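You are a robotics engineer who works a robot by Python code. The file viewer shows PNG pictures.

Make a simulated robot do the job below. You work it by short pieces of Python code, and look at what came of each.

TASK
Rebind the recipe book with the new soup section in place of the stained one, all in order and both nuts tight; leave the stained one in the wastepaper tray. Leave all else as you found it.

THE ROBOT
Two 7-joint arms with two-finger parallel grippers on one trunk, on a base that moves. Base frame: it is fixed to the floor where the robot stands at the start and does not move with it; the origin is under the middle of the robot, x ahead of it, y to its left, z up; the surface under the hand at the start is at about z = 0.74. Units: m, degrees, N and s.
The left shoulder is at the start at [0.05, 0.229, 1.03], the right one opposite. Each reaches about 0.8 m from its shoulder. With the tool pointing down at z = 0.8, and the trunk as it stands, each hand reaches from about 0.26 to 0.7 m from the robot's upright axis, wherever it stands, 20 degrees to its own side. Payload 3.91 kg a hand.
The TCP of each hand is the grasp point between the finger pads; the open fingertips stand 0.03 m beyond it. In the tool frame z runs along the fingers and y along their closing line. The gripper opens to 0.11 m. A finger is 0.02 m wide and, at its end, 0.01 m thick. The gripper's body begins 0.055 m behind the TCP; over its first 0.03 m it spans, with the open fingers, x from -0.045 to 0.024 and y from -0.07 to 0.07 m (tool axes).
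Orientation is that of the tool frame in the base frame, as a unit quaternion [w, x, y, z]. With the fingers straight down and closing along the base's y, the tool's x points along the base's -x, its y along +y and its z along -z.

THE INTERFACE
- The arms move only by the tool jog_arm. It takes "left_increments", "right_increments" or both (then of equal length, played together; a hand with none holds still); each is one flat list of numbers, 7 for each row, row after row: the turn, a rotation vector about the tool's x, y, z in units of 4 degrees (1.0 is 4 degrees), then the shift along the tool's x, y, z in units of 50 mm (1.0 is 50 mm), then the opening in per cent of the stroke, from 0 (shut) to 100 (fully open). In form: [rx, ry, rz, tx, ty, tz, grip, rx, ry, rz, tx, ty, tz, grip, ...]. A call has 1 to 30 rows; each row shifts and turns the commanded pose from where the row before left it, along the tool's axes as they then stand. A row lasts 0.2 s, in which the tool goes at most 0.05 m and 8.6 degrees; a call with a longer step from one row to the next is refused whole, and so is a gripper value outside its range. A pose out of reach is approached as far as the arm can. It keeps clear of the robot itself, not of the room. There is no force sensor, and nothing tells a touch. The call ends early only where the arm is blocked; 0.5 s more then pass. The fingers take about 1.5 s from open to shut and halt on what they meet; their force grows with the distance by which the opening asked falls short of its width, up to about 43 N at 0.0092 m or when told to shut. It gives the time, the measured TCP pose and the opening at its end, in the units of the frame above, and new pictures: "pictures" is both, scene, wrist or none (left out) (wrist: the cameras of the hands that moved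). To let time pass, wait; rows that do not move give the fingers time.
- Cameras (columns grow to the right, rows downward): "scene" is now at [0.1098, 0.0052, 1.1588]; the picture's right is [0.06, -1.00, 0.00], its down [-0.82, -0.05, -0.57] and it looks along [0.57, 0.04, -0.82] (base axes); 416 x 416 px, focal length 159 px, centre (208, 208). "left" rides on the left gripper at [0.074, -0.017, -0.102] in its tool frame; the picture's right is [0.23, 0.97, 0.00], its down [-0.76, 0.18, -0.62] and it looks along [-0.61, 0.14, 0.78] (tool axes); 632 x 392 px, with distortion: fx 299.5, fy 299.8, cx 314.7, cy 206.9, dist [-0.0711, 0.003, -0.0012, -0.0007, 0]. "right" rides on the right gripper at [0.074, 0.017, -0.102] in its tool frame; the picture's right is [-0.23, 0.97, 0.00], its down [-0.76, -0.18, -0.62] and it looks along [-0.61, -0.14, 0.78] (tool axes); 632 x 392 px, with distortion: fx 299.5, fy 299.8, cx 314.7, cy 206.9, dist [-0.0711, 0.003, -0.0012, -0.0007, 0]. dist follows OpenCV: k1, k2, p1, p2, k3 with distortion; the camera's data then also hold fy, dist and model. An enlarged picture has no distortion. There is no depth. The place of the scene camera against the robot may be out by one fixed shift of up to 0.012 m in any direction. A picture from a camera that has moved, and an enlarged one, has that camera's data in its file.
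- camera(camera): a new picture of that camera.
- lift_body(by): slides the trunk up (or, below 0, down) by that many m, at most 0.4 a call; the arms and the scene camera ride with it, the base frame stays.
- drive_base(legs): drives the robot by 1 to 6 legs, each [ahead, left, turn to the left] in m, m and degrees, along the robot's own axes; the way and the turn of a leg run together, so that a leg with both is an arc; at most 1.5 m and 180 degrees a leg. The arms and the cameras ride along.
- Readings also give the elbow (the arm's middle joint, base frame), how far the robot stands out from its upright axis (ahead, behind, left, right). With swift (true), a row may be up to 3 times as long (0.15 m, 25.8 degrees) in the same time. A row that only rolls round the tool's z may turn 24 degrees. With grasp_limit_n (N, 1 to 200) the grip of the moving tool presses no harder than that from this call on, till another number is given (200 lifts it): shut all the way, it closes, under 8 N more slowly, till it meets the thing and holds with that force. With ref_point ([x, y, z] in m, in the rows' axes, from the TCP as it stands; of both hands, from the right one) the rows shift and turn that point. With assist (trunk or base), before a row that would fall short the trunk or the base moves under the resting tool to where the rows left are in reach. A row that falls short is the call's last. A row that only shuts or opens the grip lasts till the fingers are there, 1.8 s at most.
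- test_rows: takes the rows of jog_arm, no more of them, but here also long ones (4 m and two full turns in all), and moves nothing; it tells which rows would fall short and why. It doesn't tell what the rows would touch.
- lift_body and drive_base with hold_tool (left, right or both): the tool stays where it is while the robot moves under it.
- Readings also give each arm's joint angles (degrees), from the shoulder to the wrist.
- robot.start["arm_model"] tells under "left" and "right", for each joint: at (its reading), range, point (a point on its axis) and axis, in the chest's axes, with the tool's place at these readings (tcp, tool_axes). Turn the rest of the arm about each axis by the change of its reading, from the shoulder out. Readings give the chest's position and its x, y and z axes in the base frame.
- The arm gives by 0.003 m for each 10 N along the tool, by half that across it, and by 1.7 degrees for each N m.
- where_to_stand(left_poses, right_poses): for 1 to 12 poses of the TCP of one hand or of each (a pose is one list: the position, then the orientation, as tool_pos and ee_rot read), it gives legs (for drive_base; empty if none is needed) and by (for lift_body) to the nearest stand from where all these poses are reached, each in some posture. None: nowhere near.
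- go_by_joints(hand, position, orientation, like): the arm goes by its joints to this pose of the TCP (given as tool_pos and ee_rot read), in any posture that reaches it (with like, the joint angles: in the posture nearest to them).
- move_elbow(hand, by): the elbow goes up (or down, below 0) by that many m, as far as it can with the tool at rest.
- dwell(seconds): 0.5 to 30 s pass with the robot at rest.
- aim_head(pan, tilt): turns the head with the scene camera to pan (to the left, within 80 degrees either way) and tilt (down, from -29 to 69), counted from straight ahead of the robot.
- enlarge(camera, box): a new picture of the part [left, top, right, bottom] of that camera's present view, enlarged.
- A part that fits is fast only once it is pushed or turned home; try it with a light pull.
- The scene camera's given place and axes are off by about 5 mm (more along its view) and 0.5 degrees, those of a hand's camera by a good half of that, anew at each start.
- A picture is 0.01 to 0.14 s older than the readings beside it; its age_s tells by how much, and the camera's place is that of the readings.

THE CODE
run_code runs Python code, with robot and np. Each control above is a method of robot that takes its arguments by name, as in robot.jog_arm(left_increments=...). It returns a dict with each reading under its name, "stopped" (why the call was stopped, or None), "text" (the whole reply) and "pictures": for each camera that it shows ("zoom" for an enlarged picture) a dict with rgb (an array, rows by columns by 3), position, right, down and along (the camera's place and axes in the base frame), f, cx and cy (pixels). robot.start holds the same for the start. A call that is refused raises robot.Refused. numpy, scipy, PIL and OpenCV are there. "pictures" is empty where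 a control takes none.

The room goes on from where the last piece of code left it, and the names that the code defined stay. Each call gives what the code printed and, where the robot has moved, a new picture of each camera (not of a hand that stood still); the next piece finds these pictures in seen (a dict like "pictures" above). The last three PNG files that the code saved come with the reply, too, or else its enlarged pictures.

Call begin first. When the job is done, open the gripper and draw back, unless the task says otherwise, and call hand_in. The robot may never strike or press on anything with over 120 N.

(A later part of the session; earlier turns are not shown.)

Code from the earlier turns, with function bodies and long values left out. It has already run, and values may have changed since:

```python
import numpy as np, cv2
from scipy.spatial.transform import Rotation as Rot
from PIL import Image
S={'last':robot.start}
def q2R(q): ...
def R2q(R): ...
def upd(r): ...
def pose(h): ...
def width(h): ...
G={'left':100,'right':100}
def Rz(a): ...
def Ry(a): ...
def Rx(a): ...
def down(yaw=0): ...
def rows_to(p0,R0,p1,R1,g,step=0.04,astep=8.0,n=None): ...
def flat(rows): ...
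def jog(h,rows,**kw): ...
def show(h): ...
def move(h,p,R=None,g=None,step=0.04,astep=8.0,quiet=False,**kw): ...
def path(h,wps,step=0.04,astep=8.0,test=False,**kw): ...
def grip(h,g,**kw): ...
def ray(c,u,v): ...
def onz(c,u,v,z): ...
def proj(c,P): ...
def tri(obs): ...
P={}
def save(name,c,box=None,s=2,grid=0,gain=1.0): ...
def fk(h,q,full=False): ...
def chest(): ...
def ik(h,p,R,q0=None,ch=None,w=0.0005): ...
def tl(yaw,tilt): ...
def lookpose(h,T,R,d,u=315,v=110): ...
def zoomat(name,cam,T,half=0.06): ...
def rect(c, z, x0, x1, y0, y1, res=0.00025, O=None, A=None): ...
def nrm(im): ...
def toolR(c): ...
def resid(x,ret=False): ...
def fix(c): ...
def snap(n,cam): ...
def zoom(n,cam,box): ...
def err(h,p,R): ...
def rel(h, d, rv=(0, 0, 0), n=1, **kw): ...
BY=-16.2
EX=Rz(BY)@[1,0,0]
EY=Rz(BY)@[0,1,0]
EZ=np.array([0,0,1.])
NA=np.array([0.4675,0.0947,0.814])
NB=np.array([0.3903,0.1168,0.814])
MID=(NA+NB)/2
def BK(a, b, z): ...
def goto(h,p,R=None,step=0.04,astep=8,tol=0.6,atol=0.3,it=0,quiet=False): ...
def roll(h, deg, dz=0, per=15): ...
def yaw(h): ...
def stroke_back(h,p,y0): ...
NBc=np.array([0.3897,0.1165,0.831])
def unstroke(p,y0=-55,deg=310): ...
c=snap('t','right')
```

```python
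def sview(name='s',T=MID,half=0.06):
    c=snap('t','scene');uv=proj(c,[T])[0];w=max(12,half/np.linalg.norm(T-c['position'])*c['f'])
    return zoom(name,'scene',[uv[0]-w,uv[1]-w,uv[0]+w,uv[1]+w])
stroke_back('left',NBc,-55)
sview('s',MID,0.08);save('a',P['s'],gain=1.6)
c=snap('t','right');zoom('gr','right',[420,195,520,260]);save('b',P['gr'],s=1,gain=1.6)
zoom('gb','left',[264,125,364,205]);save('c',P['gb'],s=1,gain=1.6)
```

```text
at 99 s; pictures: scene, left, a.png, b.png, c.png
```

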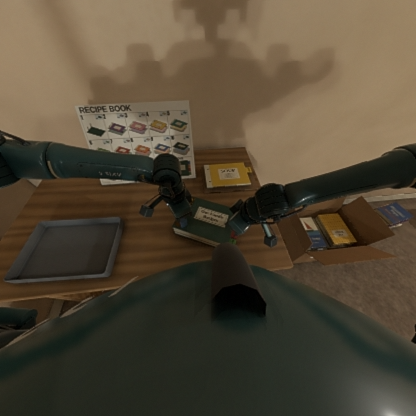

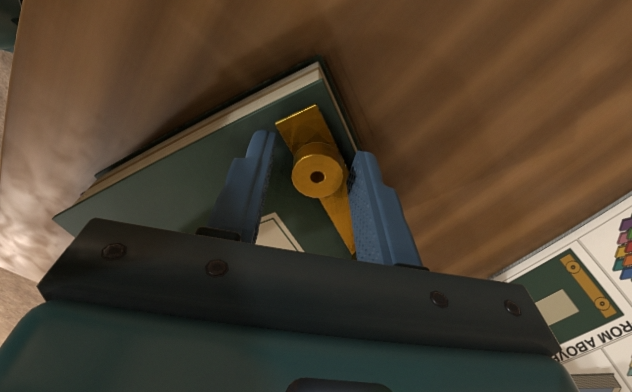

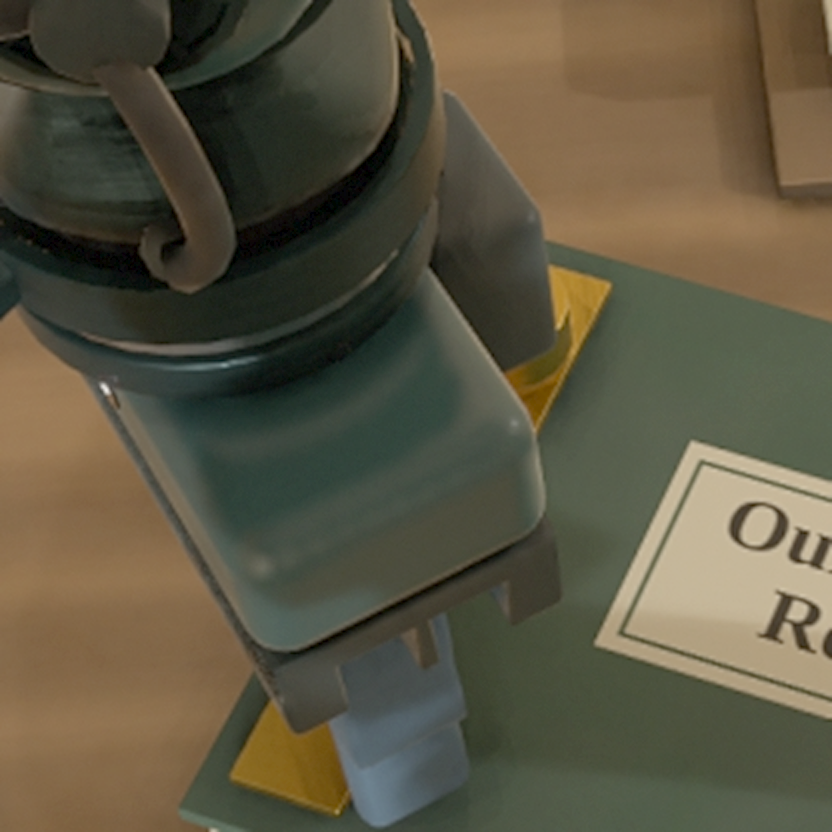

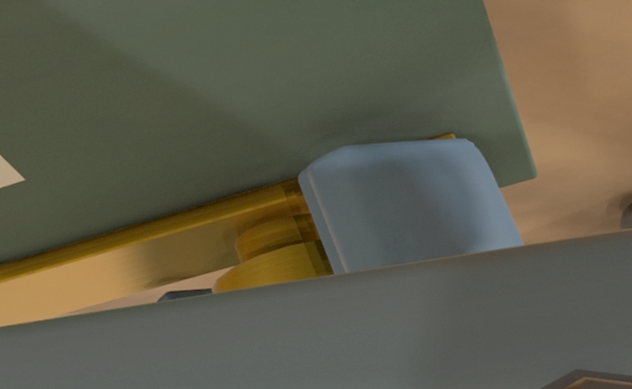

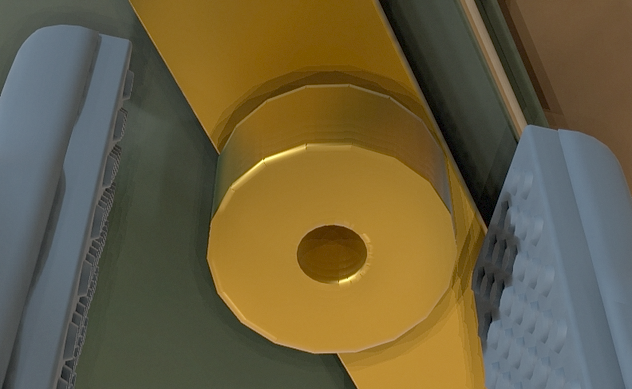

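```python
rel('right',[0,0,0.02],n=2)
Rp=tl(58,36);tip=BK(0,-0.165,0.795)
pp=tip-0.03*Rp[:,2]+[0,0,0.01*np.sin(np.radians(36))]
goto('right',pp+[0,0,0.012],Rp)
e,a=err('right',pp,Rp)
rel('right',e/1000+[0,0,-0.0065],n=4);show('right');print(pp)
def nview(name='nv',T=None,half=0.075):
    return zoomat(name,'right',BK(0,0,0.81) if T is None else T,half)
nview();save('a',P['nv'],gain=1.6,grid=50)
```

```text
right [ 0.3739 -0.0659  0.8371] err [-0.4 -1.8  0. ] [ 0.18 -0.07 -0.07] n 0 w 0.0 j [89.4, 43.1, -122.4, 126.3, -141.1, 36.2, -130.0]
right [ 0.374  -0.0682  0.8261] x [-0.423 -0.686 -0.591] y [-0.851  0.526 -0.001] z [ 0.312  0.503 -0.806] w 0.0 j [84.9, 43.8, -120.1, 124.9, -143.1, 36.4, -131.7] t 101.7
[ 0.3735 -0.0677  0.8251]
at 102 s; pictures: scene, right, a.png
```

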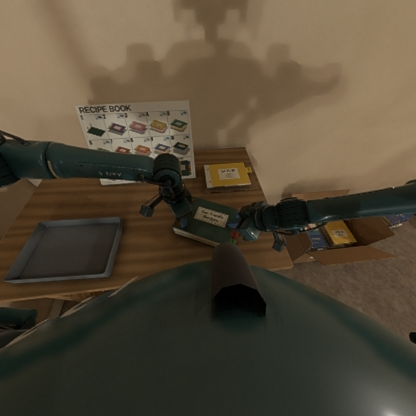

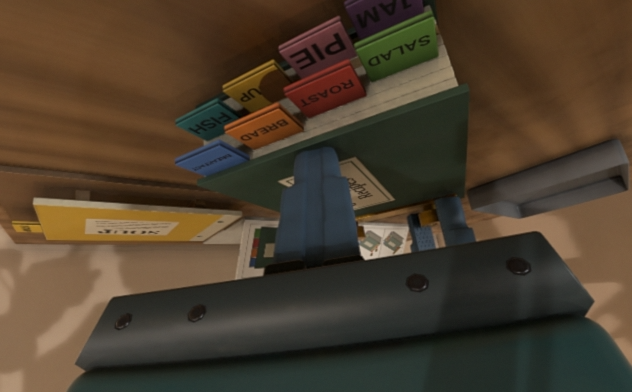

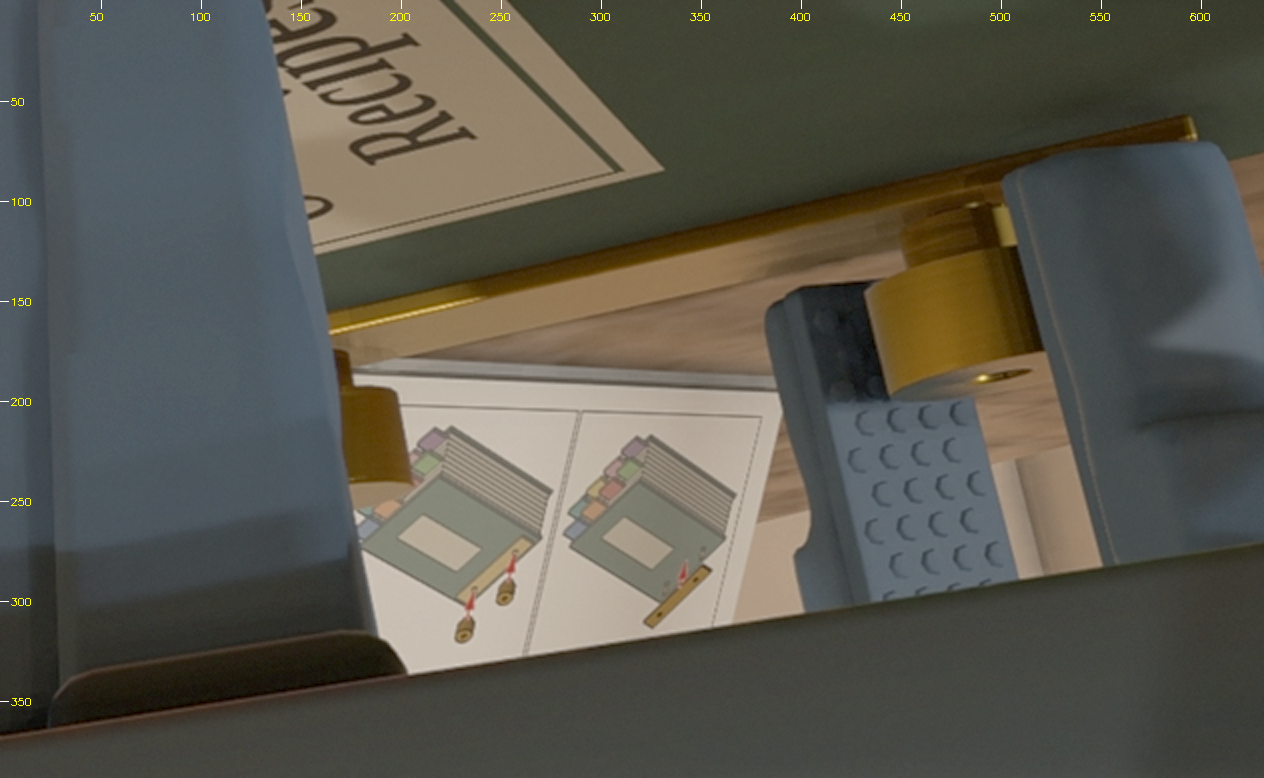

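```python
def plane(c,O,U,V,ur,vr,res=0.0001,gain=1.6,tick=0.005):
    # picture of the plane O+u*U+v*V ; u to the right, v up ; ticks in mm
    us=np.arange(ur[0],ur[1],res);vs=np.arange(vr[1],vr[0],-res)
    Uu,Vv=np.meshgrid(us,vs);W=np.array(O)+Uu.reshape(-1,1)*np.array(U)+Vv.reshape(-1,1)*np.array(V)
    uv=proj(c,W).astype(np.float32)
    im=cv2.remap(c['rgb'],uv[:,0].reshape(Uu.shape),uv[:,1].reshape(Uu.shape),cv2.INTER_CUBIC)
    im=np.clip(255*(im/255.)**(1/gain),0,255).astype(np.uint8).copy()
    if tick:
        for u in np.arange(np.ceil(ur[0]/tick),ur[1]/tick)*tick:
            X=int(round((u-ur[0])/res));cv2.line(im,(X,0),(X,7),(255,255,255),1);cv2.putText(im,'%d'%round(u*1000),(X-8,18),0,0.33,(255,255,0),1)
        for v in np.arange(np.ceil(vr[0]/tick),vr[1]/tick)*tick:
            Y=int(round((vr[1]-v)/res));cv2.line(im,(0,Y),(7,Y),(255,255,255),1);cv2.putText(im,'%d'%round(v*1000),(9,Y+4),0,0.33,(255,255,0),1)
    return im
def nside(N,cam='right'):
    c=zoomat('ns',cam,np.array([N[0],N[1],0.812]),0.045)
    d=np.array([N[0],N[1],0])-c['position'];d[2]=0;d/=np.linalg.norm(d);U=np.cross(d,EZ)
    return plane(c,[N[0],N[1],0],U,EZ,(-0.02,0.02),(0.79,0.835))
def out(name,ims,cols=None):
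    cols=cols or len(ims);H=max(i.shape[0] for i in ims);W=max(i.shape[1] for i in ims)
    rows=(len(ims)+cols-1)//cols;o=np.zeros((H*rows,W*cols,3),np.uint8)
    for k,i in enumerate(ims):o[(k//cols)*H:(k//cols)*H+i.shape[0],(k%cols)*W:(k%cols)*W+i.shape[1]]=i
    Image.fromarray(o).save(name+'.png')
def unstroke(p,y0=-55,deg=310,back=True):
    if back: stroke_back('left',p,y0)
    G['left']=0;jog('left',[[0,0,0,0,0,0,0]])
    a=pose('left')[0]
    r=roll('left',deg,dz=0.001,per=18)
    print(a,pose('left')[0],round(yaw('left'),1),width('left'),S['last']['left_joint angles'],r['stopped'])
ims=[nside(NB)]
unstroke(NBc+[0,0,0.002],back=False);ims.append(nside(NB))
unstroke(NBc+[0,0,0.003]);ims.append(nside(NB))
out('a',ims)
```

```text
[0.3921 0.1169 0.8291] [0.3888 0.1164 0.831 ] -105.0 0.0227 [58.7, 35.7, -76.3, 111.0, -115.4, 94.0, 146.5] None
[0.3896 0.1179 0.8349] [0.3901 0.1186 0.835 ] -104.7 0.0228 [60.0, 36.4, -76.8, 111.7, -114.2, 93.9, 147.0] None
at 116 s; pictures: scene, left, a.png
```

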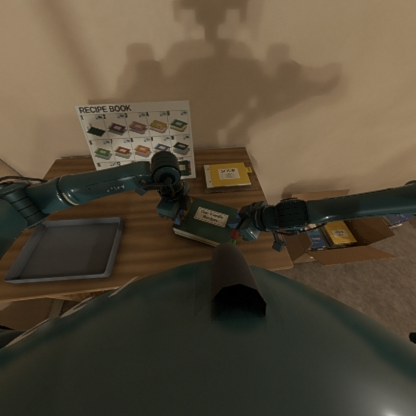

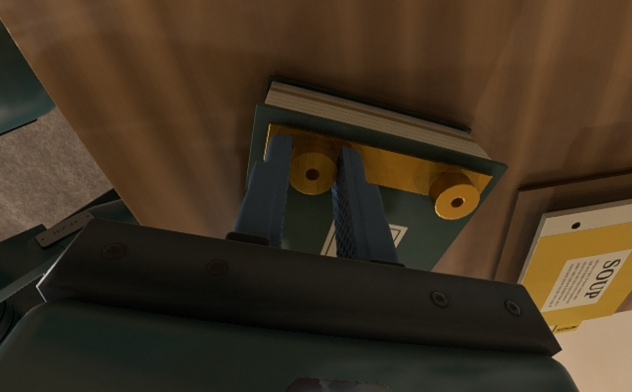

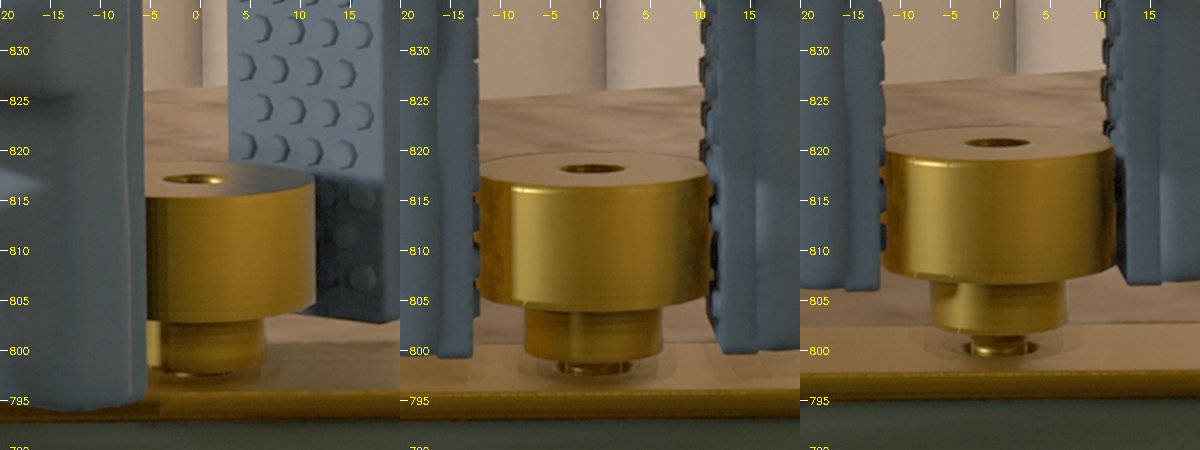

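```python
CMD={h:list(pose(h)) for h in ['left','right']}
CMD['right'][0]=CMD['right'][0]+[0,0,-0.0065]
LOG={'left':[],'right':[]}
def integ(h,rows):
    p,R=CMD[h]
    for r in rows:
        p=p+R@(np.array(r[3:6])*0.05);R=R@Rot.from_rotvec(np.radians(np.array(r[:3])*4)).as_matrix()
    CMD[h]=[p,R]
class Stop(Exception):pass
def jog(h,rows,**kw):
    r=None
    for i in range(0,len(rows),30):
        r=upd(robot.jog_arm(**{h+'_increments':flat(rows[i:i+30])},**kw))
        integ(h,rows[i:i+30])
        if r['stopped']:
            print('STOPPED',r['stopped']);print(r['text']);CMD[h]=list(pose(h));LOG[h]=[];raise Stop()
    return r
def dev(h):
    p,R=pose(h);return np.r_[(p-CMD[h][0])*1000,np.degrees(Rot.from_matrix(R@CMD[h][1].T).as_rotvec())]
def note(h): LOG[h].append(dev(h))
def resync(h):
    m=np.mean(LOG[h],0);print('resync',h,np.round(m,2),'sd',np.round(np.std(LOG[h],0),2),len(LOG[h]))
    CMD[h]=[CMD[h][0]+m[:3]/1000,Rot.from_rotvec(np.radians(m[3:])).as_matrix()@CMD[h][1]];LOG[h]=[]
def st(h,tag=''): print(tag,h[0],pose(h)[0],'dev',np.round(dev(h),2),'w',width(h),'j',S['last'][h+'_joint angles'])
def go(h,p=None,R=None,step=0.04,astep=8,quiet=False,log=False,**kw):
    p0,R0=CMD[h]
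    r=jog(h,rows_to(p0,R0,p0 if p is None else np.array(p,float),R0 if R is None else R,G[h],step,astep),**kw)
    if log:note(h)
    if not quiet:st(h)
    return r
def gopath(h,wps,step=0.04,astep=8,test=False,quiet=False,**kw):
    p0,R0=CMD[h];rows=[]
    for p,R in wps:
        p=np.array(p,float);R=R0 if R is None else R
        rows+=rows_to(p0,R0,p,R,G[h],step,astep);p0,R0=p,R
    if test: print(robot.test_rows(**{h+'_increments':flat(rows[:30])})['text'],len(rows));return
    r=jog(h,rows,**kw)
    if not quiet:st(h)
    return r
def by(h,d,**kw): return go(h,CMD[h][0]+np.array(d),**kw)
def gr(h,g,**kw):
    G[h]=g;return jog(h,[[0,0,0,0,0,0,g]],**kw)
gr('left',36)
for i in range(5):
    roll('left',-62,per=21);note('left');st('left')
resync('left')
go('left',NBc+[0,0,0.004],tl(-55,0))
def stroke(p,y0=-55,deg=310,back=True,dz=0.0008):
    if back:
        gr('left',36);roll('left',-deg,per=24);go('left',p,tl(y0,0),quiet=True,log=True)
    gr('left',0);a=dev('left')
    roll('left',deg,dz=dz,per=18);print(np.round(a[:3],1),end=' ');st('left')
stroke(None,back=False);ims=[nside(NB)]
for k in (5,6):
    stroke(NBc+[0,0,k/1000]);ims.append(nside(NB))
out('a',ims)
```

```text
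l [0.3901 0.1196 0.8368] dev [ 0.    1.    1.8  -0.14  0.35 -0.21] w 0.0397 j [66.1, 37.1, -83.9, 111.4, -110.6, 89.2, 86.4]
 l [0.39   0.1174 0.8353] dev [-0.1  -1.2   0.3  -0.12 -0.19 -0.22] w 0.0397 j [71.8, 37.3, -90.6, 111.6, -108.1, 84.7, 26.3]
 l [0.3897 0.1176 0.8352] dev [-0.4  -1.    0.2  -0.1  -0.08 -0.33] w 0.0397 j [75.5, 37.2, -95.1, 111.6, -106.1, 81.6, -34.9]
 l [0.39   0.119  0.8376] dev [-0.1   0.4   2.6   0.01 -0.1  -0.19] w 0.0397 j [80.7, 36.8, -100.6, 112.1, -103.5, 78.1, -95.5]
 l [0.3903 0.1188 0.8373] dev [ 0.2   0.2   2.3  -0.08 -0.09 -0.43] w 0.0397 j [83.5, 36.3, -103.9, 111.8, -101.9, 75.7, -157.6]
resync left [-0.08 -0.12  1.44 -0.09 -0.02 -0.28] sd [0.19 0.84 1.01 0.05 0.19 0.09] 5
 l [0.3892 0.1171 0.8368] dev [-0.5   0.6   1.8   0.1  -0.31 -0.03] w 0.0397 j [83.4, 35.9, -103.9, 111.8, -102.1, 75.7, -157.0]
[1.1 0.1 1.5]  l [0.3887 0.1168 0.8361] dev [-1.    0.3   0.3  -0.25 -0.05  0.14] w 0.022 j [60.6, 36.4, -77.5, 111.7, -113.7, 93.2, 147.2]
[-0.8  1.  -1. ]  l [0.3893 0.1179 0.8353] dev [-0.4   1.4  -1.5   0.14 -0.18  0.05] w 0.0228 j [60.2, 36.2, -77.3, 111.7, -114.2, 93.4, 147.1]
[-0.2 -0.1 -0.2]  l [0.3892 0.1169 0.8359] dev [-0.5   0.4  -1.9  -0.11 -0.23  0.21] w 0.0225 j [60.6, 36.2, -77.8, 111.5, -114.0, 93.0, 147.2]
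at 145 s; pictures: scene, a.png
```

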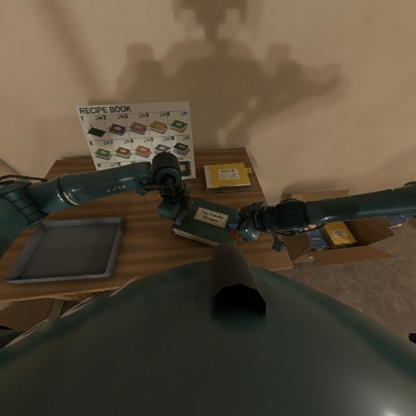

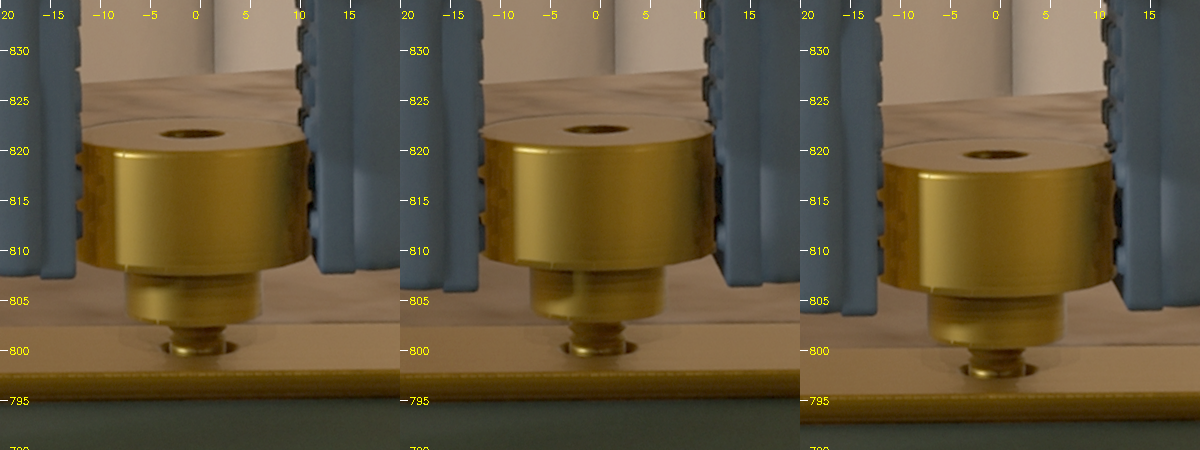

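```python
ims=[]
for d in (0.003,0.003):
    by('left',[0,0,d]);ims.append(nside(NB))
out('a',ims)
```

```text
l [0.3891 0.1171 0.8382] dev [-0.6   0.6  -2.6   0.07 -0.09  0.05] w 0.0225 j [60.8, 36.2, -77.7, 111.7, -113.7, 93.3, 147.2]
 l [0.3891 0.1156 0.8419] dev [-0.6  -0.9  -1.9   0.05 -0.25  0.05] w 0.0225 j [61.1, 36.1, -77.5, 111.8, -113.3, 93.7, 147.4]
at 146 s; pictures: scene, left, a.png
```

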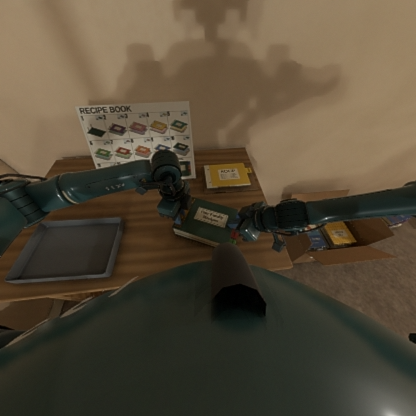

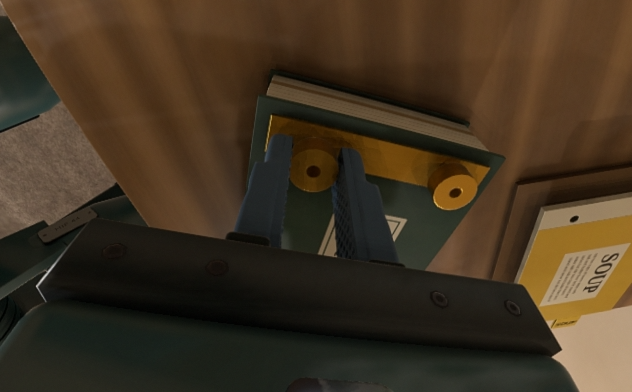

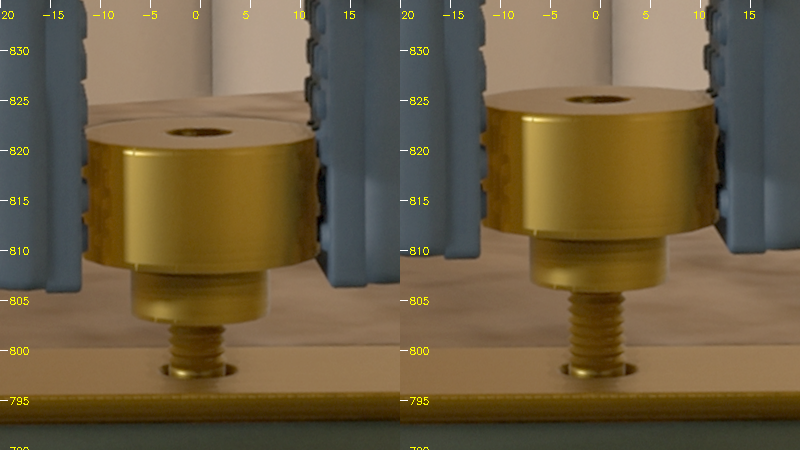

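```python
by('left',[0,0,0.025],step=0.008)
ims=[nside(NB)];out('a',ims)
by('left',[0,0,0.04])
roll('left',-240,per=24)
PNB=np.array([0.455,0.50,0.776]);PNA=np.array([0.50,0.56,0.776])
gopath('left',[([0.44,0.35,0.90],tl(15,0)),(PNB+[0,0,0.05],tl(15,0))]);note('left')
go('left',PNB+[0,0,0.006],step=0.02,log=True)
for i in range(4): by('left',[0,0,-0.002])
```

```text
l [0.3897 0.1161 0.8674] dev [ 0.   -0.4  -1.4   0.07 -0.09  0.05] w 0.0225 j [63.3, 36.2, -75.5, 113.2, -110.4, 96.5, 148.1]
 l [0.3905 0.1167 0.9075] dev [ 0.8   0.2  -1.3  -0.11 -0.23  0.05] w 0.0225 j [67.0, 36.1, -72.3, 115.1, -105.4, 100.9, 149.5]
 l [0.4561 0.4995 0.8236] dev [ 1.1  -0.5  -2.4  -0.23 -0.03 -0.05] w 0.0225 j [67.7, 69.5, -84.0, 75.8, -93.8, 73.7, -158.6]
 l [0.4563 0.5004 0.7793] dev [ 1.3   0.4  -2.7  -0.11 -0.01  0.06] w 0.0225 j [65.7, 66.4, -88.4, 71.0, -92.5, 67.4, -159.9]
 l [0.4567 0.5011 0.7793] dev [ 1.7   1.1  -0.7  -0.23 -0.03  0.06] w 0.0225 j [65.5, 66.2, -88.4, 70.7, -92.5, 67.1, -160.0]
 l [0.4571 0.501  0.7771] dev [ 2.1   1.   -0.9  -0.23 -0.03  0.06] w 0.0225 j [65.3, 66.1, -88.4, 70.6, -92.5, 66.9, -160.0]
 l [0.4563 0.4995 0.7741] dev [ 1.3  -0.5  -1.9  -0.23 -0.03  0.06] w 0.0225 j [65.1, 66.0, -88.5, 70.6, -92.6, 66.6, -159.8]
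 l [0.4564 0.5001 0.7737] dev [ 1.4   0.1  -0.3  -0.1  -0.13  0.06] w 0.0225 j [64.9, 65.9, -88.5, 70.6, -92.6, 66.4, -159.8]
at 156 s; pictures: scene, left, a.png
```

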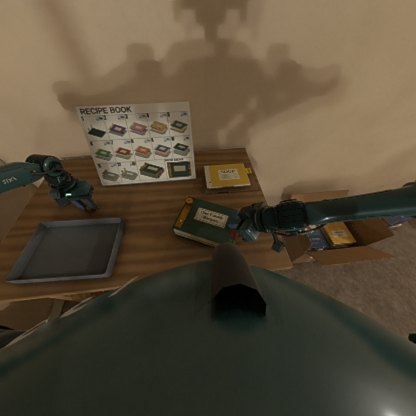

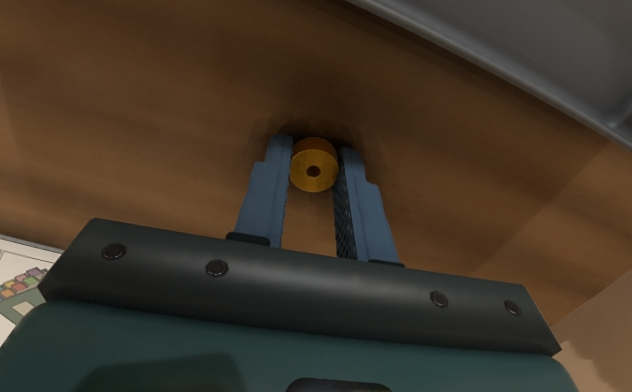

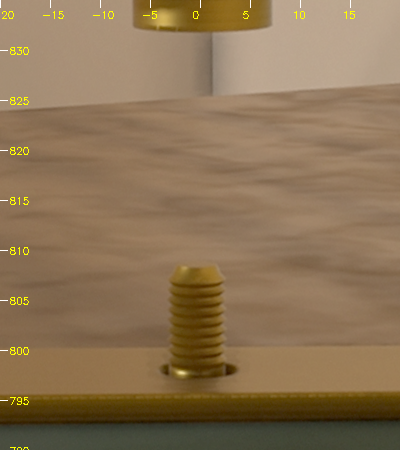

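```python
by('left',[0,0,-0.002])
PNB=pose('left')[0].copy()
gr('left',40);by('left',[0,0,0.06],step=0.02,log=True)
c=snap('t','left');print(proj(c,[[PNB[0],PNB[1],0.757]]))
```

```text
l [0.4564 0.5001 0.7737] dev [ 1.4   0.1   1.7  -0.1  -0.13  0.06] w 0.0225 j [64.9, 65.9, -88.4, 70.5, -92.6, 66.4, -159.9]
 l [0.4565 0.5009 0.8304] dev [ 1.5   0.9  -1.6   0.01 -0.11 -0.07] w 0.0436 j [70.0, 70.0, -86.0, 76.7, -93.3, 73.9, -158.2]
[[314.541  126.1457]]
at 158 s; pictures: scene, left
```

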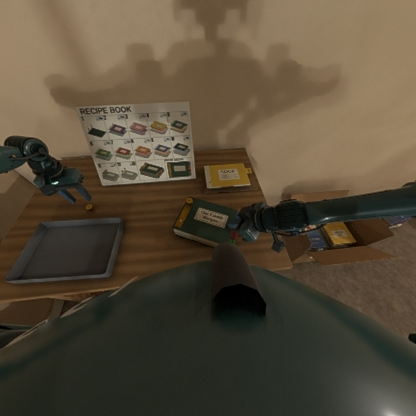

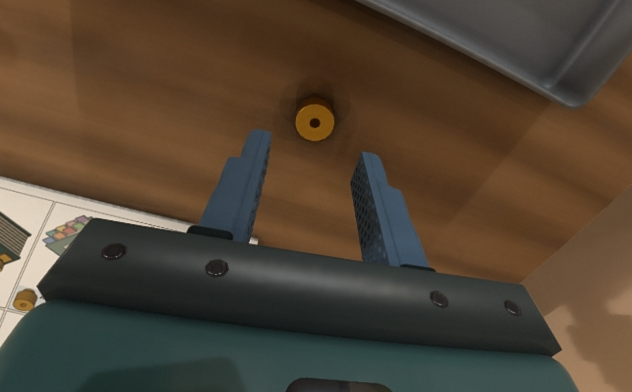

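```python
NUT1=onz(c,314.7,122.5,0.757);print(NUT1)
gopath('left',[([0.44,0.40,0.90],tl(0,0)),([0.46,0.16,0.90],tl(-45,0)),(NA+[0,0,0.055],tl(-55,0))]);note('left')
resync('left')
c=zoomat('t2','left',NA,0.03)
out('a',[plane(c,[0,0,0.814],[0,-1,0],[1,0,0],(-NA[1]-0.02,-NA[1]+0.02),(NA[0]-0.02,NA[0]+0.02))])
```

```text
[0.4542 0.499  0.757 ]
 l [0.4672 0.0924 0.864 ] dev [-0.3  -2.3  -5.    0.41  0.04 -0.18] w 0.0436 j [78.1, 27.9, -89.9, 93.1, -100.9, 85.5, -169.4]
resync left [ 0.63 -0.12 -2.25  0.06 -0.06 -0.12] sd [0.69 1.16 1.43 0.23 0.07 0.11] 6
at 162 s; pictures: scene, left, a.png
```

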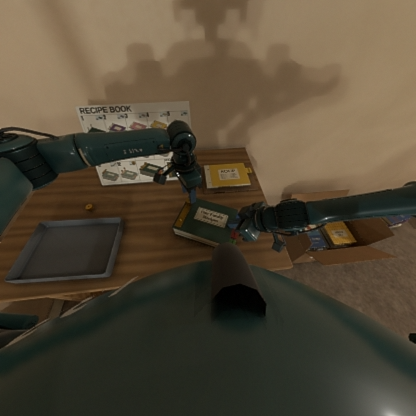

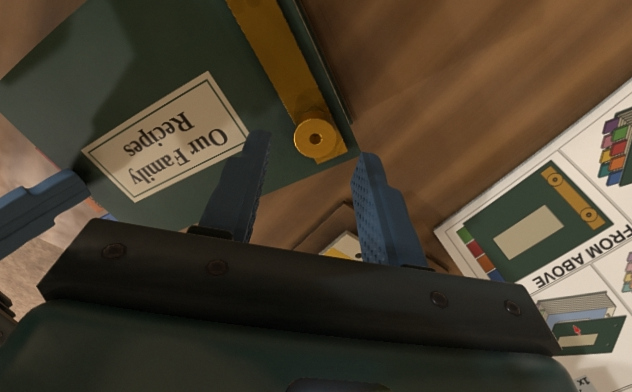

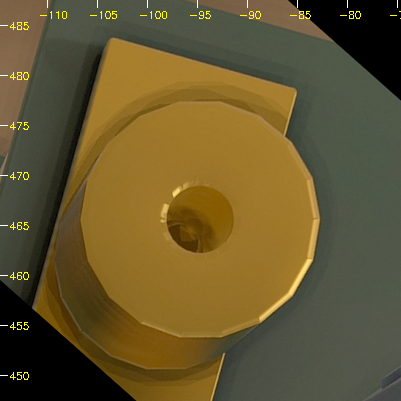

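```python
NAc=np.array([0.4665,0.0945,0.8315])
go('left',NAc+[0,0,0.012],tl(-48,0),log=True);go('left',NAc,step=0.01,log=True)
gr('left',0);st('left')
roll('left',30,per=6);st('left')
roll('left',280,dz=0.0008,per=14);st('left')
for k in (1,2):
    stroke(NAc+[0,0,k/1000],y0=-48)
```

```text
l [0.4668 0.0939 0.8437] dev [ 0.3  -0.6   0.2  -0.06  0.15  0.1 ] w 0.0436 j [75.6, 27.8, -90.6, 92.2, -103.0, 83.1, -162.6]
 l [0.4652 0.0942 0.8316] dev [-1.3  -0.3   0.1  -0.06  0.15  0.1 ] w 0.0436 j [74.6, 27.6, -91.2, 91.5, -103.9, 82.1, -162.9]
 l [0.4662 0.0954 0.8306] dev [-0.3   0.9  -0.9   0.06 -0.15  0.1 ] w 0.0223 j [74.6, 27.7, -91.3, 91.6, -104.2, 82.0, -162.8]
 l [0.4663 0.0954 0.8307] dev [-0.2   0.9  -0.8   0.19 -0.26 -0.06] w 0.0223 j [73.1, 27.6, -89.2, 91.4, -105.3, 83.5, -133.4]
 l [0.4663 0.0957 0.8313] dev [-0.2   1.2  -1.   -0.01 -0.16  0.13] w 0.0223 j [51.6, 22.2, -59.4, 91.6, -125.7, 102.3, 137.8]
[-0.1  0.3  0.3]  l [0.4669 0.095  0.8339] dev [ 0.4   0.5   0.6   0.08 -0.09  0.3 ] w 0.0221 j [52.1, 22.3, -59.6, 91.6, -125.2, 102.4, 138.0]
[ 0.7 -0.4 -2.1]  l [0.4649 0.0947 0.8321] dev [-1.6   0.2  -2.2  -0.16  0.01 -0.03] w 0.0229 j [53.1, 22.8, -61.2, 91.7, -123.8, 101.2, 138.5]
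at 187 s; pictures: scene, left
```

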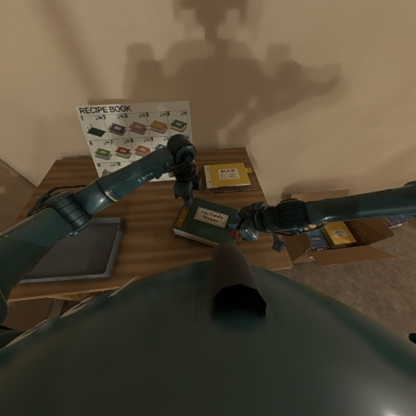

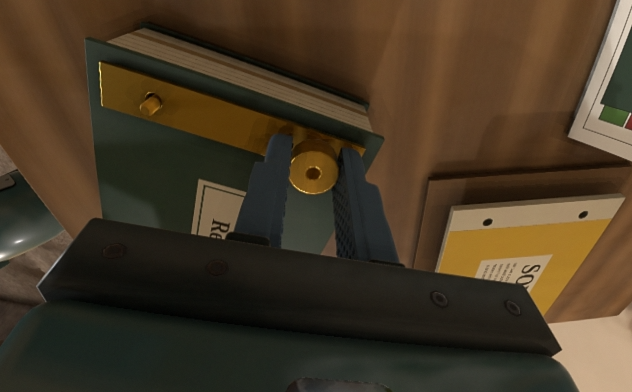

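```python
for k in (3,3.5):
    stroke(NAc+[0,0,k/1000],y0=-48)
a=snap('p0','left');by('left',[0,0,0.005],step=0.002);b=snap('p1','left')
out('a',[a['rgb'][20:220,60:400],b['rgb'][20:220,60:400],nside(NA)[100:]],cols=2)
```

```text
[ 0.   1.3 -3.2]  l [0.466  0.0956 0.8322] dev [-0.5   1.1  -3.1  -0.09 -0.08 -0.44] w 0.0224 j [53.4, 22.9, -61.5, 91.8, -123.6, 101.3, 138.5]
[-0.6  1.  -2.9]  l [0.4651 0.0954 0.8328] dev [-1.4   0.9  -3.    0.08 -0.09 -0.35] w 0.0223 j [53.7, 23.1, -62.0, 91.8, -123.3, 100.9, 138.8]
 l [0.4655 0.0956 0.8353] dev [-1.    1.1  -5.5   0.    0.   -0.51] w 0.0223 j [54.0, 23.1, -61.8, 92.1, -122.9, 101.4, 138.7]
at 205 s; pictures: scene, left, a.png
```

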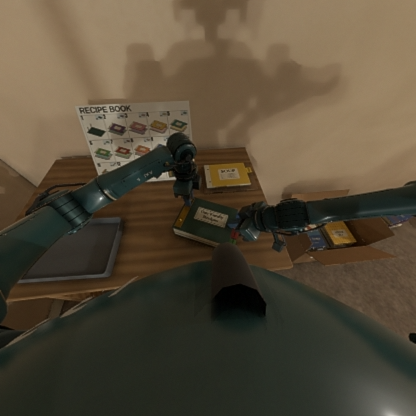

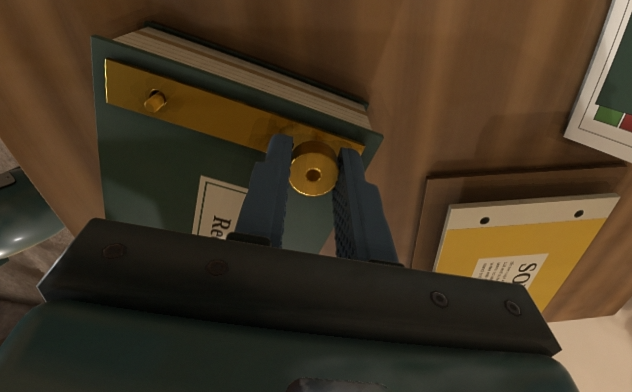

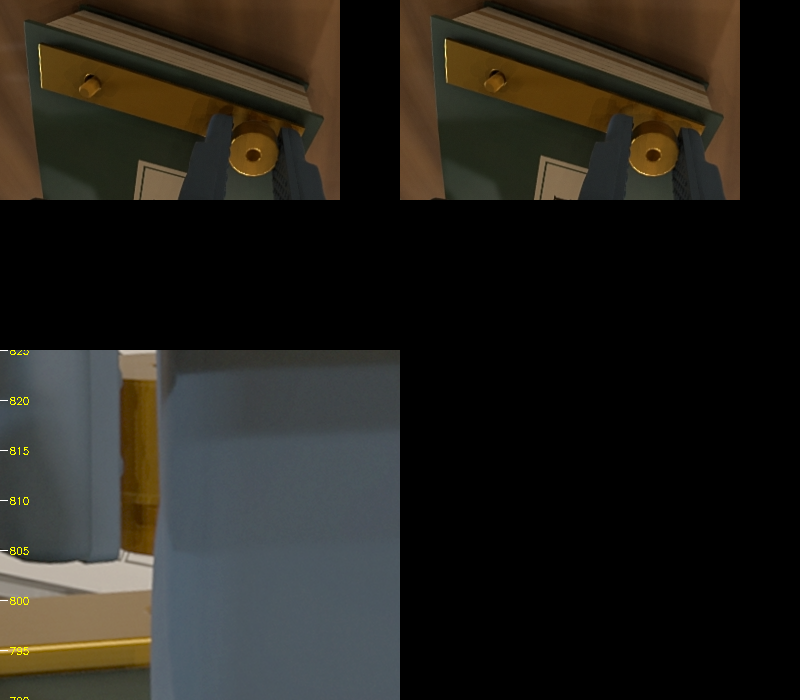

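```python
by('left',[0,0,0.006],step=0.002);print(S['last']['chest position'])
by('left',[0,0,0.02],step=0.005);print(S['last']['chest position'])
by('left',[0,0,0.04]);print(S['last']['chest position'])
upd(robot.dwell(seconds=1));st('left');print(S['last']['chest position'])
print(S['last']['text'])
```

```text
l [0.4655 0.0922 0.8431] dev [-1.   -2.3  -3.7   0.    0.   -0.51] w 0.0223 j [54.5, 23.1, -61.5, 92.5, -122.5, 102.1, 139.1]
[-0.0016, 0.0002, 1.1418]
 l [0.4668 0.0933 0.863 ] dev [ 0.3 -1.2 -3.8  0.   0.  -0.6] w 0.0223 j [56.9, 23.3, -61.5, 93.5, -120.2, 103.8, 140.2]
[-0.0016, 0.0002, 1.1419]
 l [0.4654 0.0942 0.9018] dev [-1.1 -0.3 -5.   0.   0.  -0.6] w 0.0223 j [64.9, 25.3, -65.7, 95.4, -111.9, 104.1, 143.9]
[-0.0016, 0.0002, 1.1415]
 l [0.4657 0.0947 0.9018] dev [-0.8   0.2  -5.    0.    0.   -0.51] w 0.0223 j [64.9, 25.4, -65.7, 95.4, -111.9, 104.1, 143.9]
[-0.0016, 0.0002, 1.1415]
clock: 209.8
left_tool_pos: [0.4657, 0.0947, 0.9018]
left_ee_rot: [0.0, 0.758, 0.653, 0.0]
left_width: 0.0223
left_joint angles: [64.9, 25.4, -65.7, 95.4, -111.9, 104.1, 143.9]
left_elbow: [0.3159, 0.3465, 1.0257]
right_tool_pos: [0.3741, -0.0677, 0.826]
right_ee_rot: [0.274, -0.463, 0.829, 0.152]
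right_width: 0.0
right_joint angles: [84.6, 43.9, -120.0, 124.8, -143.6, 36.2, -131.5]
right_elbow: [0.283, -0.4323, 1.1086]
trunk travel left (down, up): [-0.362, 0.141]
robot x, y, heading: [0.0, -0.0003, -0.2]
stands out: [0.525, 0.295, 0.414, 0.501]
chest position: [-0.0016, 0.0002, 1.1415]
chest axes: [[1.0, 0.0, 0.0008], [0.0, 1.0, -0.0001], [-0.0008, 0.0001, 1.0]]
head pan, tilt: [3.7, 55.3]
at 210 s; pictures: scene, left
```

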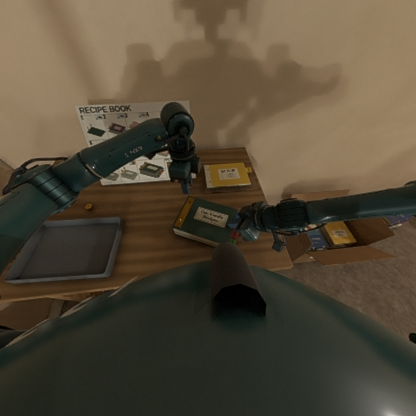

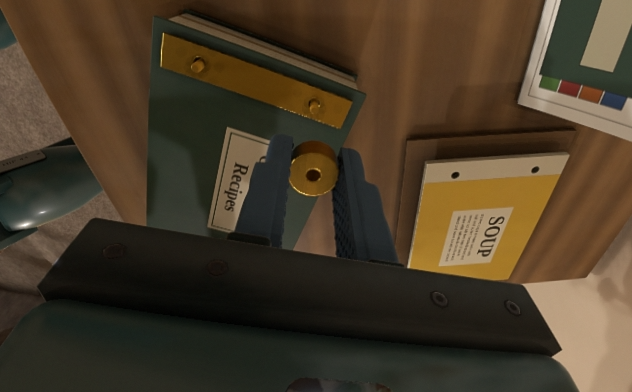

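```python
def sync(h,k=0.6):
    m=dev(h)*k
    CMD[h]=[CMD[h][0]+m[:3]/1000,Rot.from_rotvec(np.radians(m[3:])).as_matrix()@CMD[h][1]]
sync('left',0.9)
roll('left',-235,per=24);sync('left')
gopath('left',[([0.45,0.35,0.90],tl(25,0)),(PNA+[0,0,0.05],tl(25,0))]);sync('left')
go('left',PNA+[0,0,0.012],step=0.02);sync('left')
go('left',PNA+[0,0,0.001],step=0.005)
for i in range(4): by('left',[0,0,-0.002])
```

```text
l [0.499  0.5583 0.8256] dev [-1.   -1.7  -0.4  -0.09 -0.14  0.18] w 0.0223 j [71.3, 59.4, -83.6, 49.2, -90.7, 76.4, -165.6]
 l [0.4988 0.56   0.7888] dev [-1.2   0.    0.8  -0.01 -0.17  0.07] w 0.0223 j [67.3, 56.0, -83.4, 43.3, -89.6, 72.2, -168.4]
 l [0.4992 0.56   0.7772] dev [-0.8   0.    0.2  -0.03  0.05  0.03] w 0.0223 j [66.2, 54.6, -83.3, 41.0, -89.1, 71.2, -169.4]
 l [0.4987 0.5606 0.7742] dev [-1.3   0.6  -0.8  -0.03  0.05  0.03] w 0.0223 j [65.9, 54.5, -83.3, 41.0, -89.1, 70.9, -169.5]
 l [0.501  0.5603 0.7738] dev [ 1.    0.3   0.8  -0.03  0.05  0.03] w 0.0223 j [65.8, 54.2, -83.3, 40.6, -89.1, 70.7, -169.5]
 l [0.5008 0.5591 0.771 ] dev [ 0.8  -0.9  -0.   -0.03  0.05  0.03] w 0.0223 j [65.5, 53.8, -83.2, 39.9, -89.0, 70.5, -169.9]
 l [0.5006 0.5592 0.7709] dev [ 0.6  -0.8   1.9  -0.   -0.07  0.03] w 0.0223 j [65.5, 53.9, -83.2, 39.9, -88.9, 70.4, -169.9]
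at 219 s; pictures: scene, left
```

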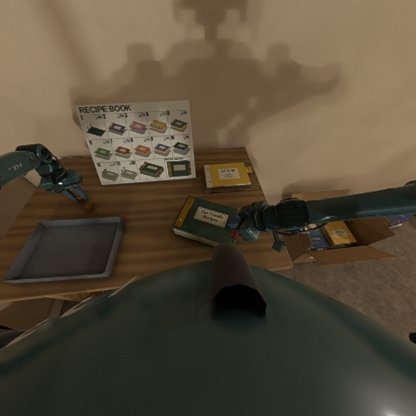

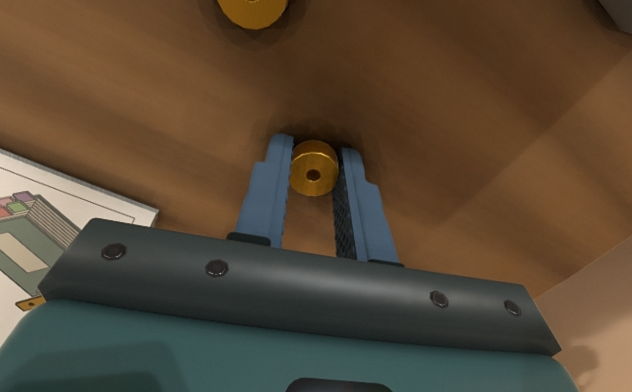

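```python
gr('left',40);by('left',[0,0,0.06],step=0.02);sync('left')
c=snap('nu','left')
gopath('left',[([0.45,0.40,0.89],tl(10,0)),(BK(0,0,0.875),tl(BY,0))]);sync('left')
c2=zoomat('t2','left',BK(0,0,0.8),0.1)
def bview(c,z,ar=(-0.08,0.08),br=(-0.03,0.03),res=0.0002,tick=0.01,gain=1.6):
    # a to the right, b up (seen from above)
    return plane(c,BK(0,0,z),EX,EY,ar,br,res,gain,tick)
out('a',[bview(P['t2_f'],0.798),bview(c2,0.798),bview(c2,0.808),c['rgb']],cols=2)
```

```text
l [0.4996 0.5597 0.8296] dev [-0.4  -0.3   0.6  -0.08  0.27 -0.08] w 0.0443 j [71.5, 59.1, -83.0, 48.6, -91.2, 77.3, -165.9]
 l [0.4296 0.1043 0.8732] dev [ 0.7  -1.45 -1.8   0.11 -0.02 -0.35] w 0.0443 j [75.9, 32.9, -87.3, 103.8, -102.8, 88.2, -125.7]
at 224 s; pictures: scene, left, a.png
```

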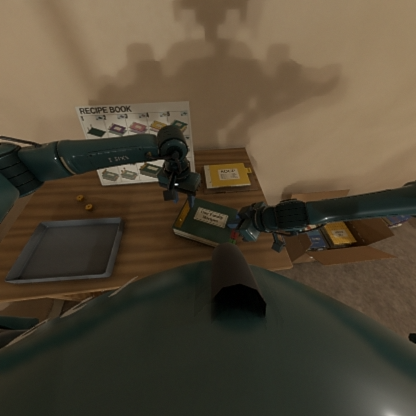

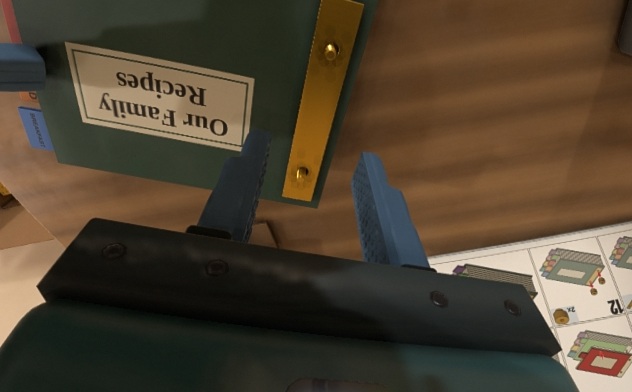

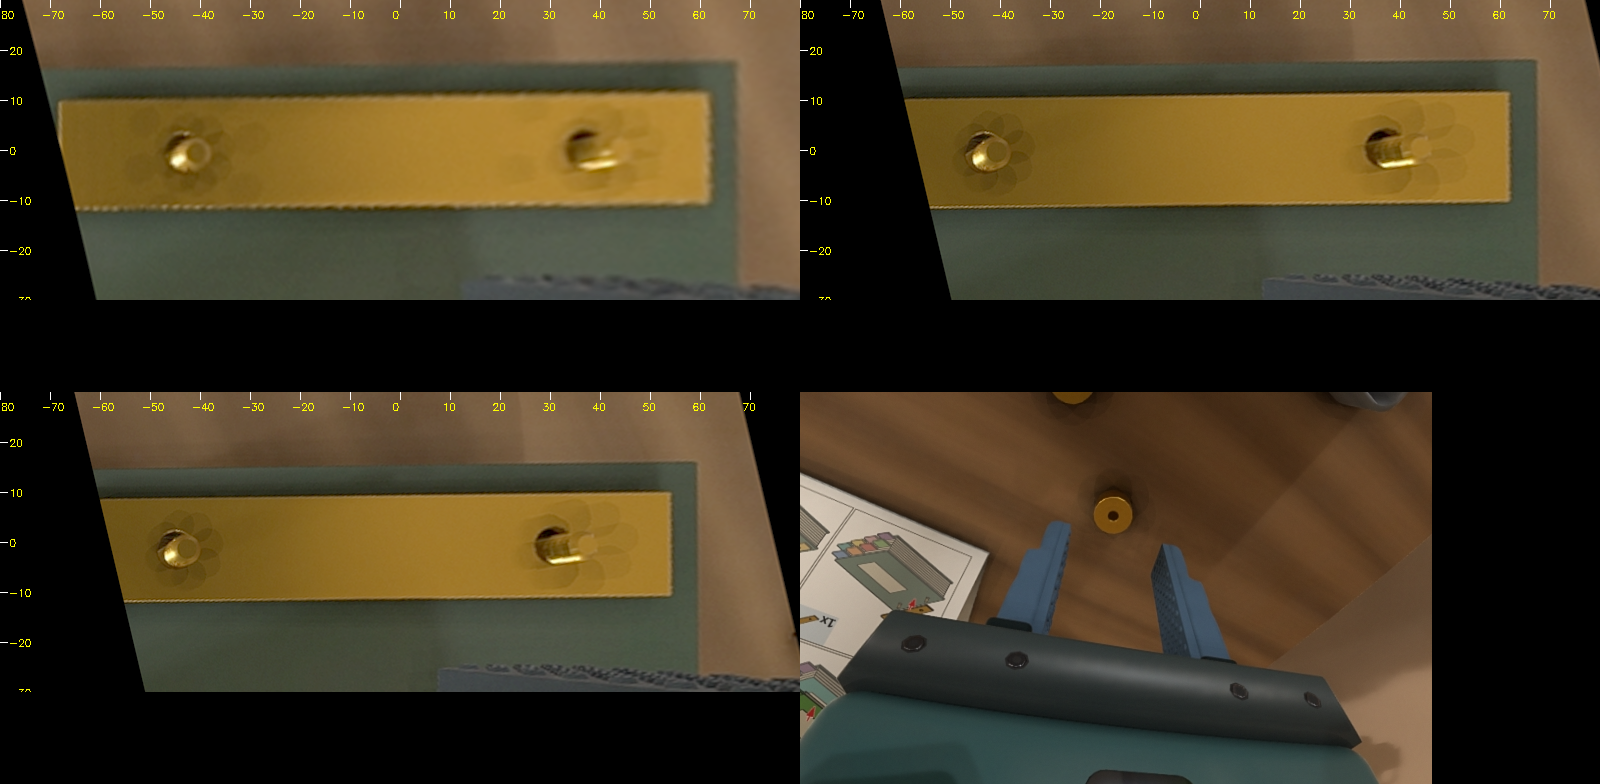

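```python
NUT2=onz(P['nu'],313,123.5,0.757);print(NUT2)
gr('left',32)
go('left',BK(-0.002,0,0.835),tl(BY+0.4,0),step=0.02);sync('left')
def touch(h,zexp,stepz=0.0015,thr=2.2,maxn=10,over=0.004):
    # step down until the height stops following
    hist=[]
    for i in range(maxn):
        by(h,[0,0,-stepz],quiet=True);z=pose(h)[0][2];d=dev(h)[2];hist.append((round(z,4),round(d,1)))
        if (d>thr and z<zexp+0.0015) or CMD[h][0][2]<zexp-over: break
    print('touch',[(float(a),float(b)) for a,b in hist]);return z
go('left',BK(-0.002,0,0.829),step=0.003)
touch('left',0.8253,thr=1.5)
by('left',[0,0,0.001])
gr('left',0);st('left')
c=snap('t','left')
```

```text
[0.4987 0.5592 0.757 ]
 l [0.4267 0.1078 0.8349] dev [-0.28  1.49 -0.1   0.03  0.23 -0.07] w 0.0353 j [72.2, 32.7, -89.5, 101.9, -106.3, 84.5, -125.9]
 l [0.4273 0.1067 0.8288] dev [ 0.32  0.39 -0.2   0.01  0.09 -0.03] w 0.0353 j [71.7, 32.4, -89.8, 101.3, -106.8, 83.9, -126.1]
touch [(0.8288, 1.3), (0.8273, 1.3), (0.8256, 1.1), (0.8255, 2.5)]
 l [0.4262 0.106  0.8254] dev [-0.78 -0.31  1.4   0.11 -0.04 -0.03] w 0.0353 j [71.4, 32.4, -90.1, 101.3, -107.3, 83.6, -126.0]
 l [0.4264 0.1062 0.8251] dev [-0.58 -0.11  1.1  -0.25 -0.1  -0.03] w 0.0207 j [71.3, 32.8, -90.0, 101.6, -107.4, 83.2, -126.1]
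at 230 s; pictures: scene, left
```

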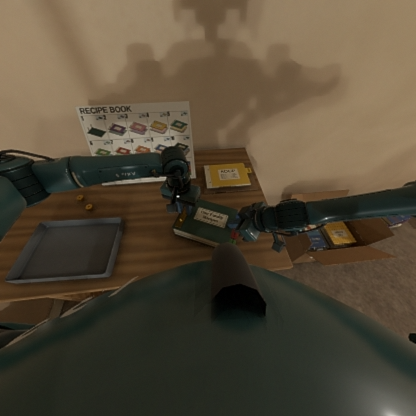

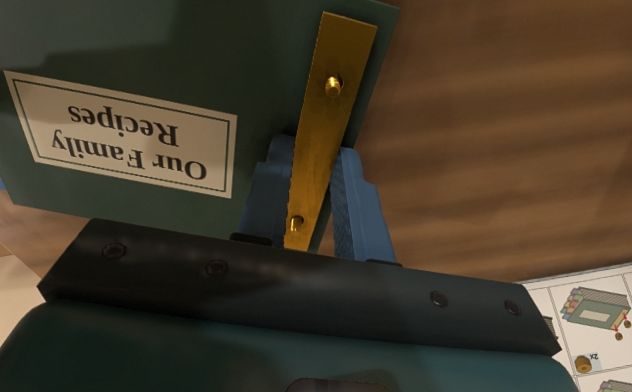

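```python
STRIP_POSE=pose('left')
by('left',[0,0,0.008],step=0.002)
ims=[nside(NB)]
by('left',[0,0,0.014],step=0.003)
ims.append(nside(NB));out('a',ims)
```

```text
l [0.4262 0.1069 0.8328] dev [-0.78  0.59  0.8  -0.34  0.02 -0.03] w 0.0207 j [71.9, 33.0, -89.5, 102.2, -106.7, 83.8, -125.9]
 l [0.4271 0.1078 0.8469] dev [ 0.12  1.49  0.9  -0.34  0.02 -0.03] w 0.0207 j [73.1, 33.3, -88.7, 103.0, -105.3, 85.2, -125.7]
at 233 s; pictures: scene, left, a.png
```

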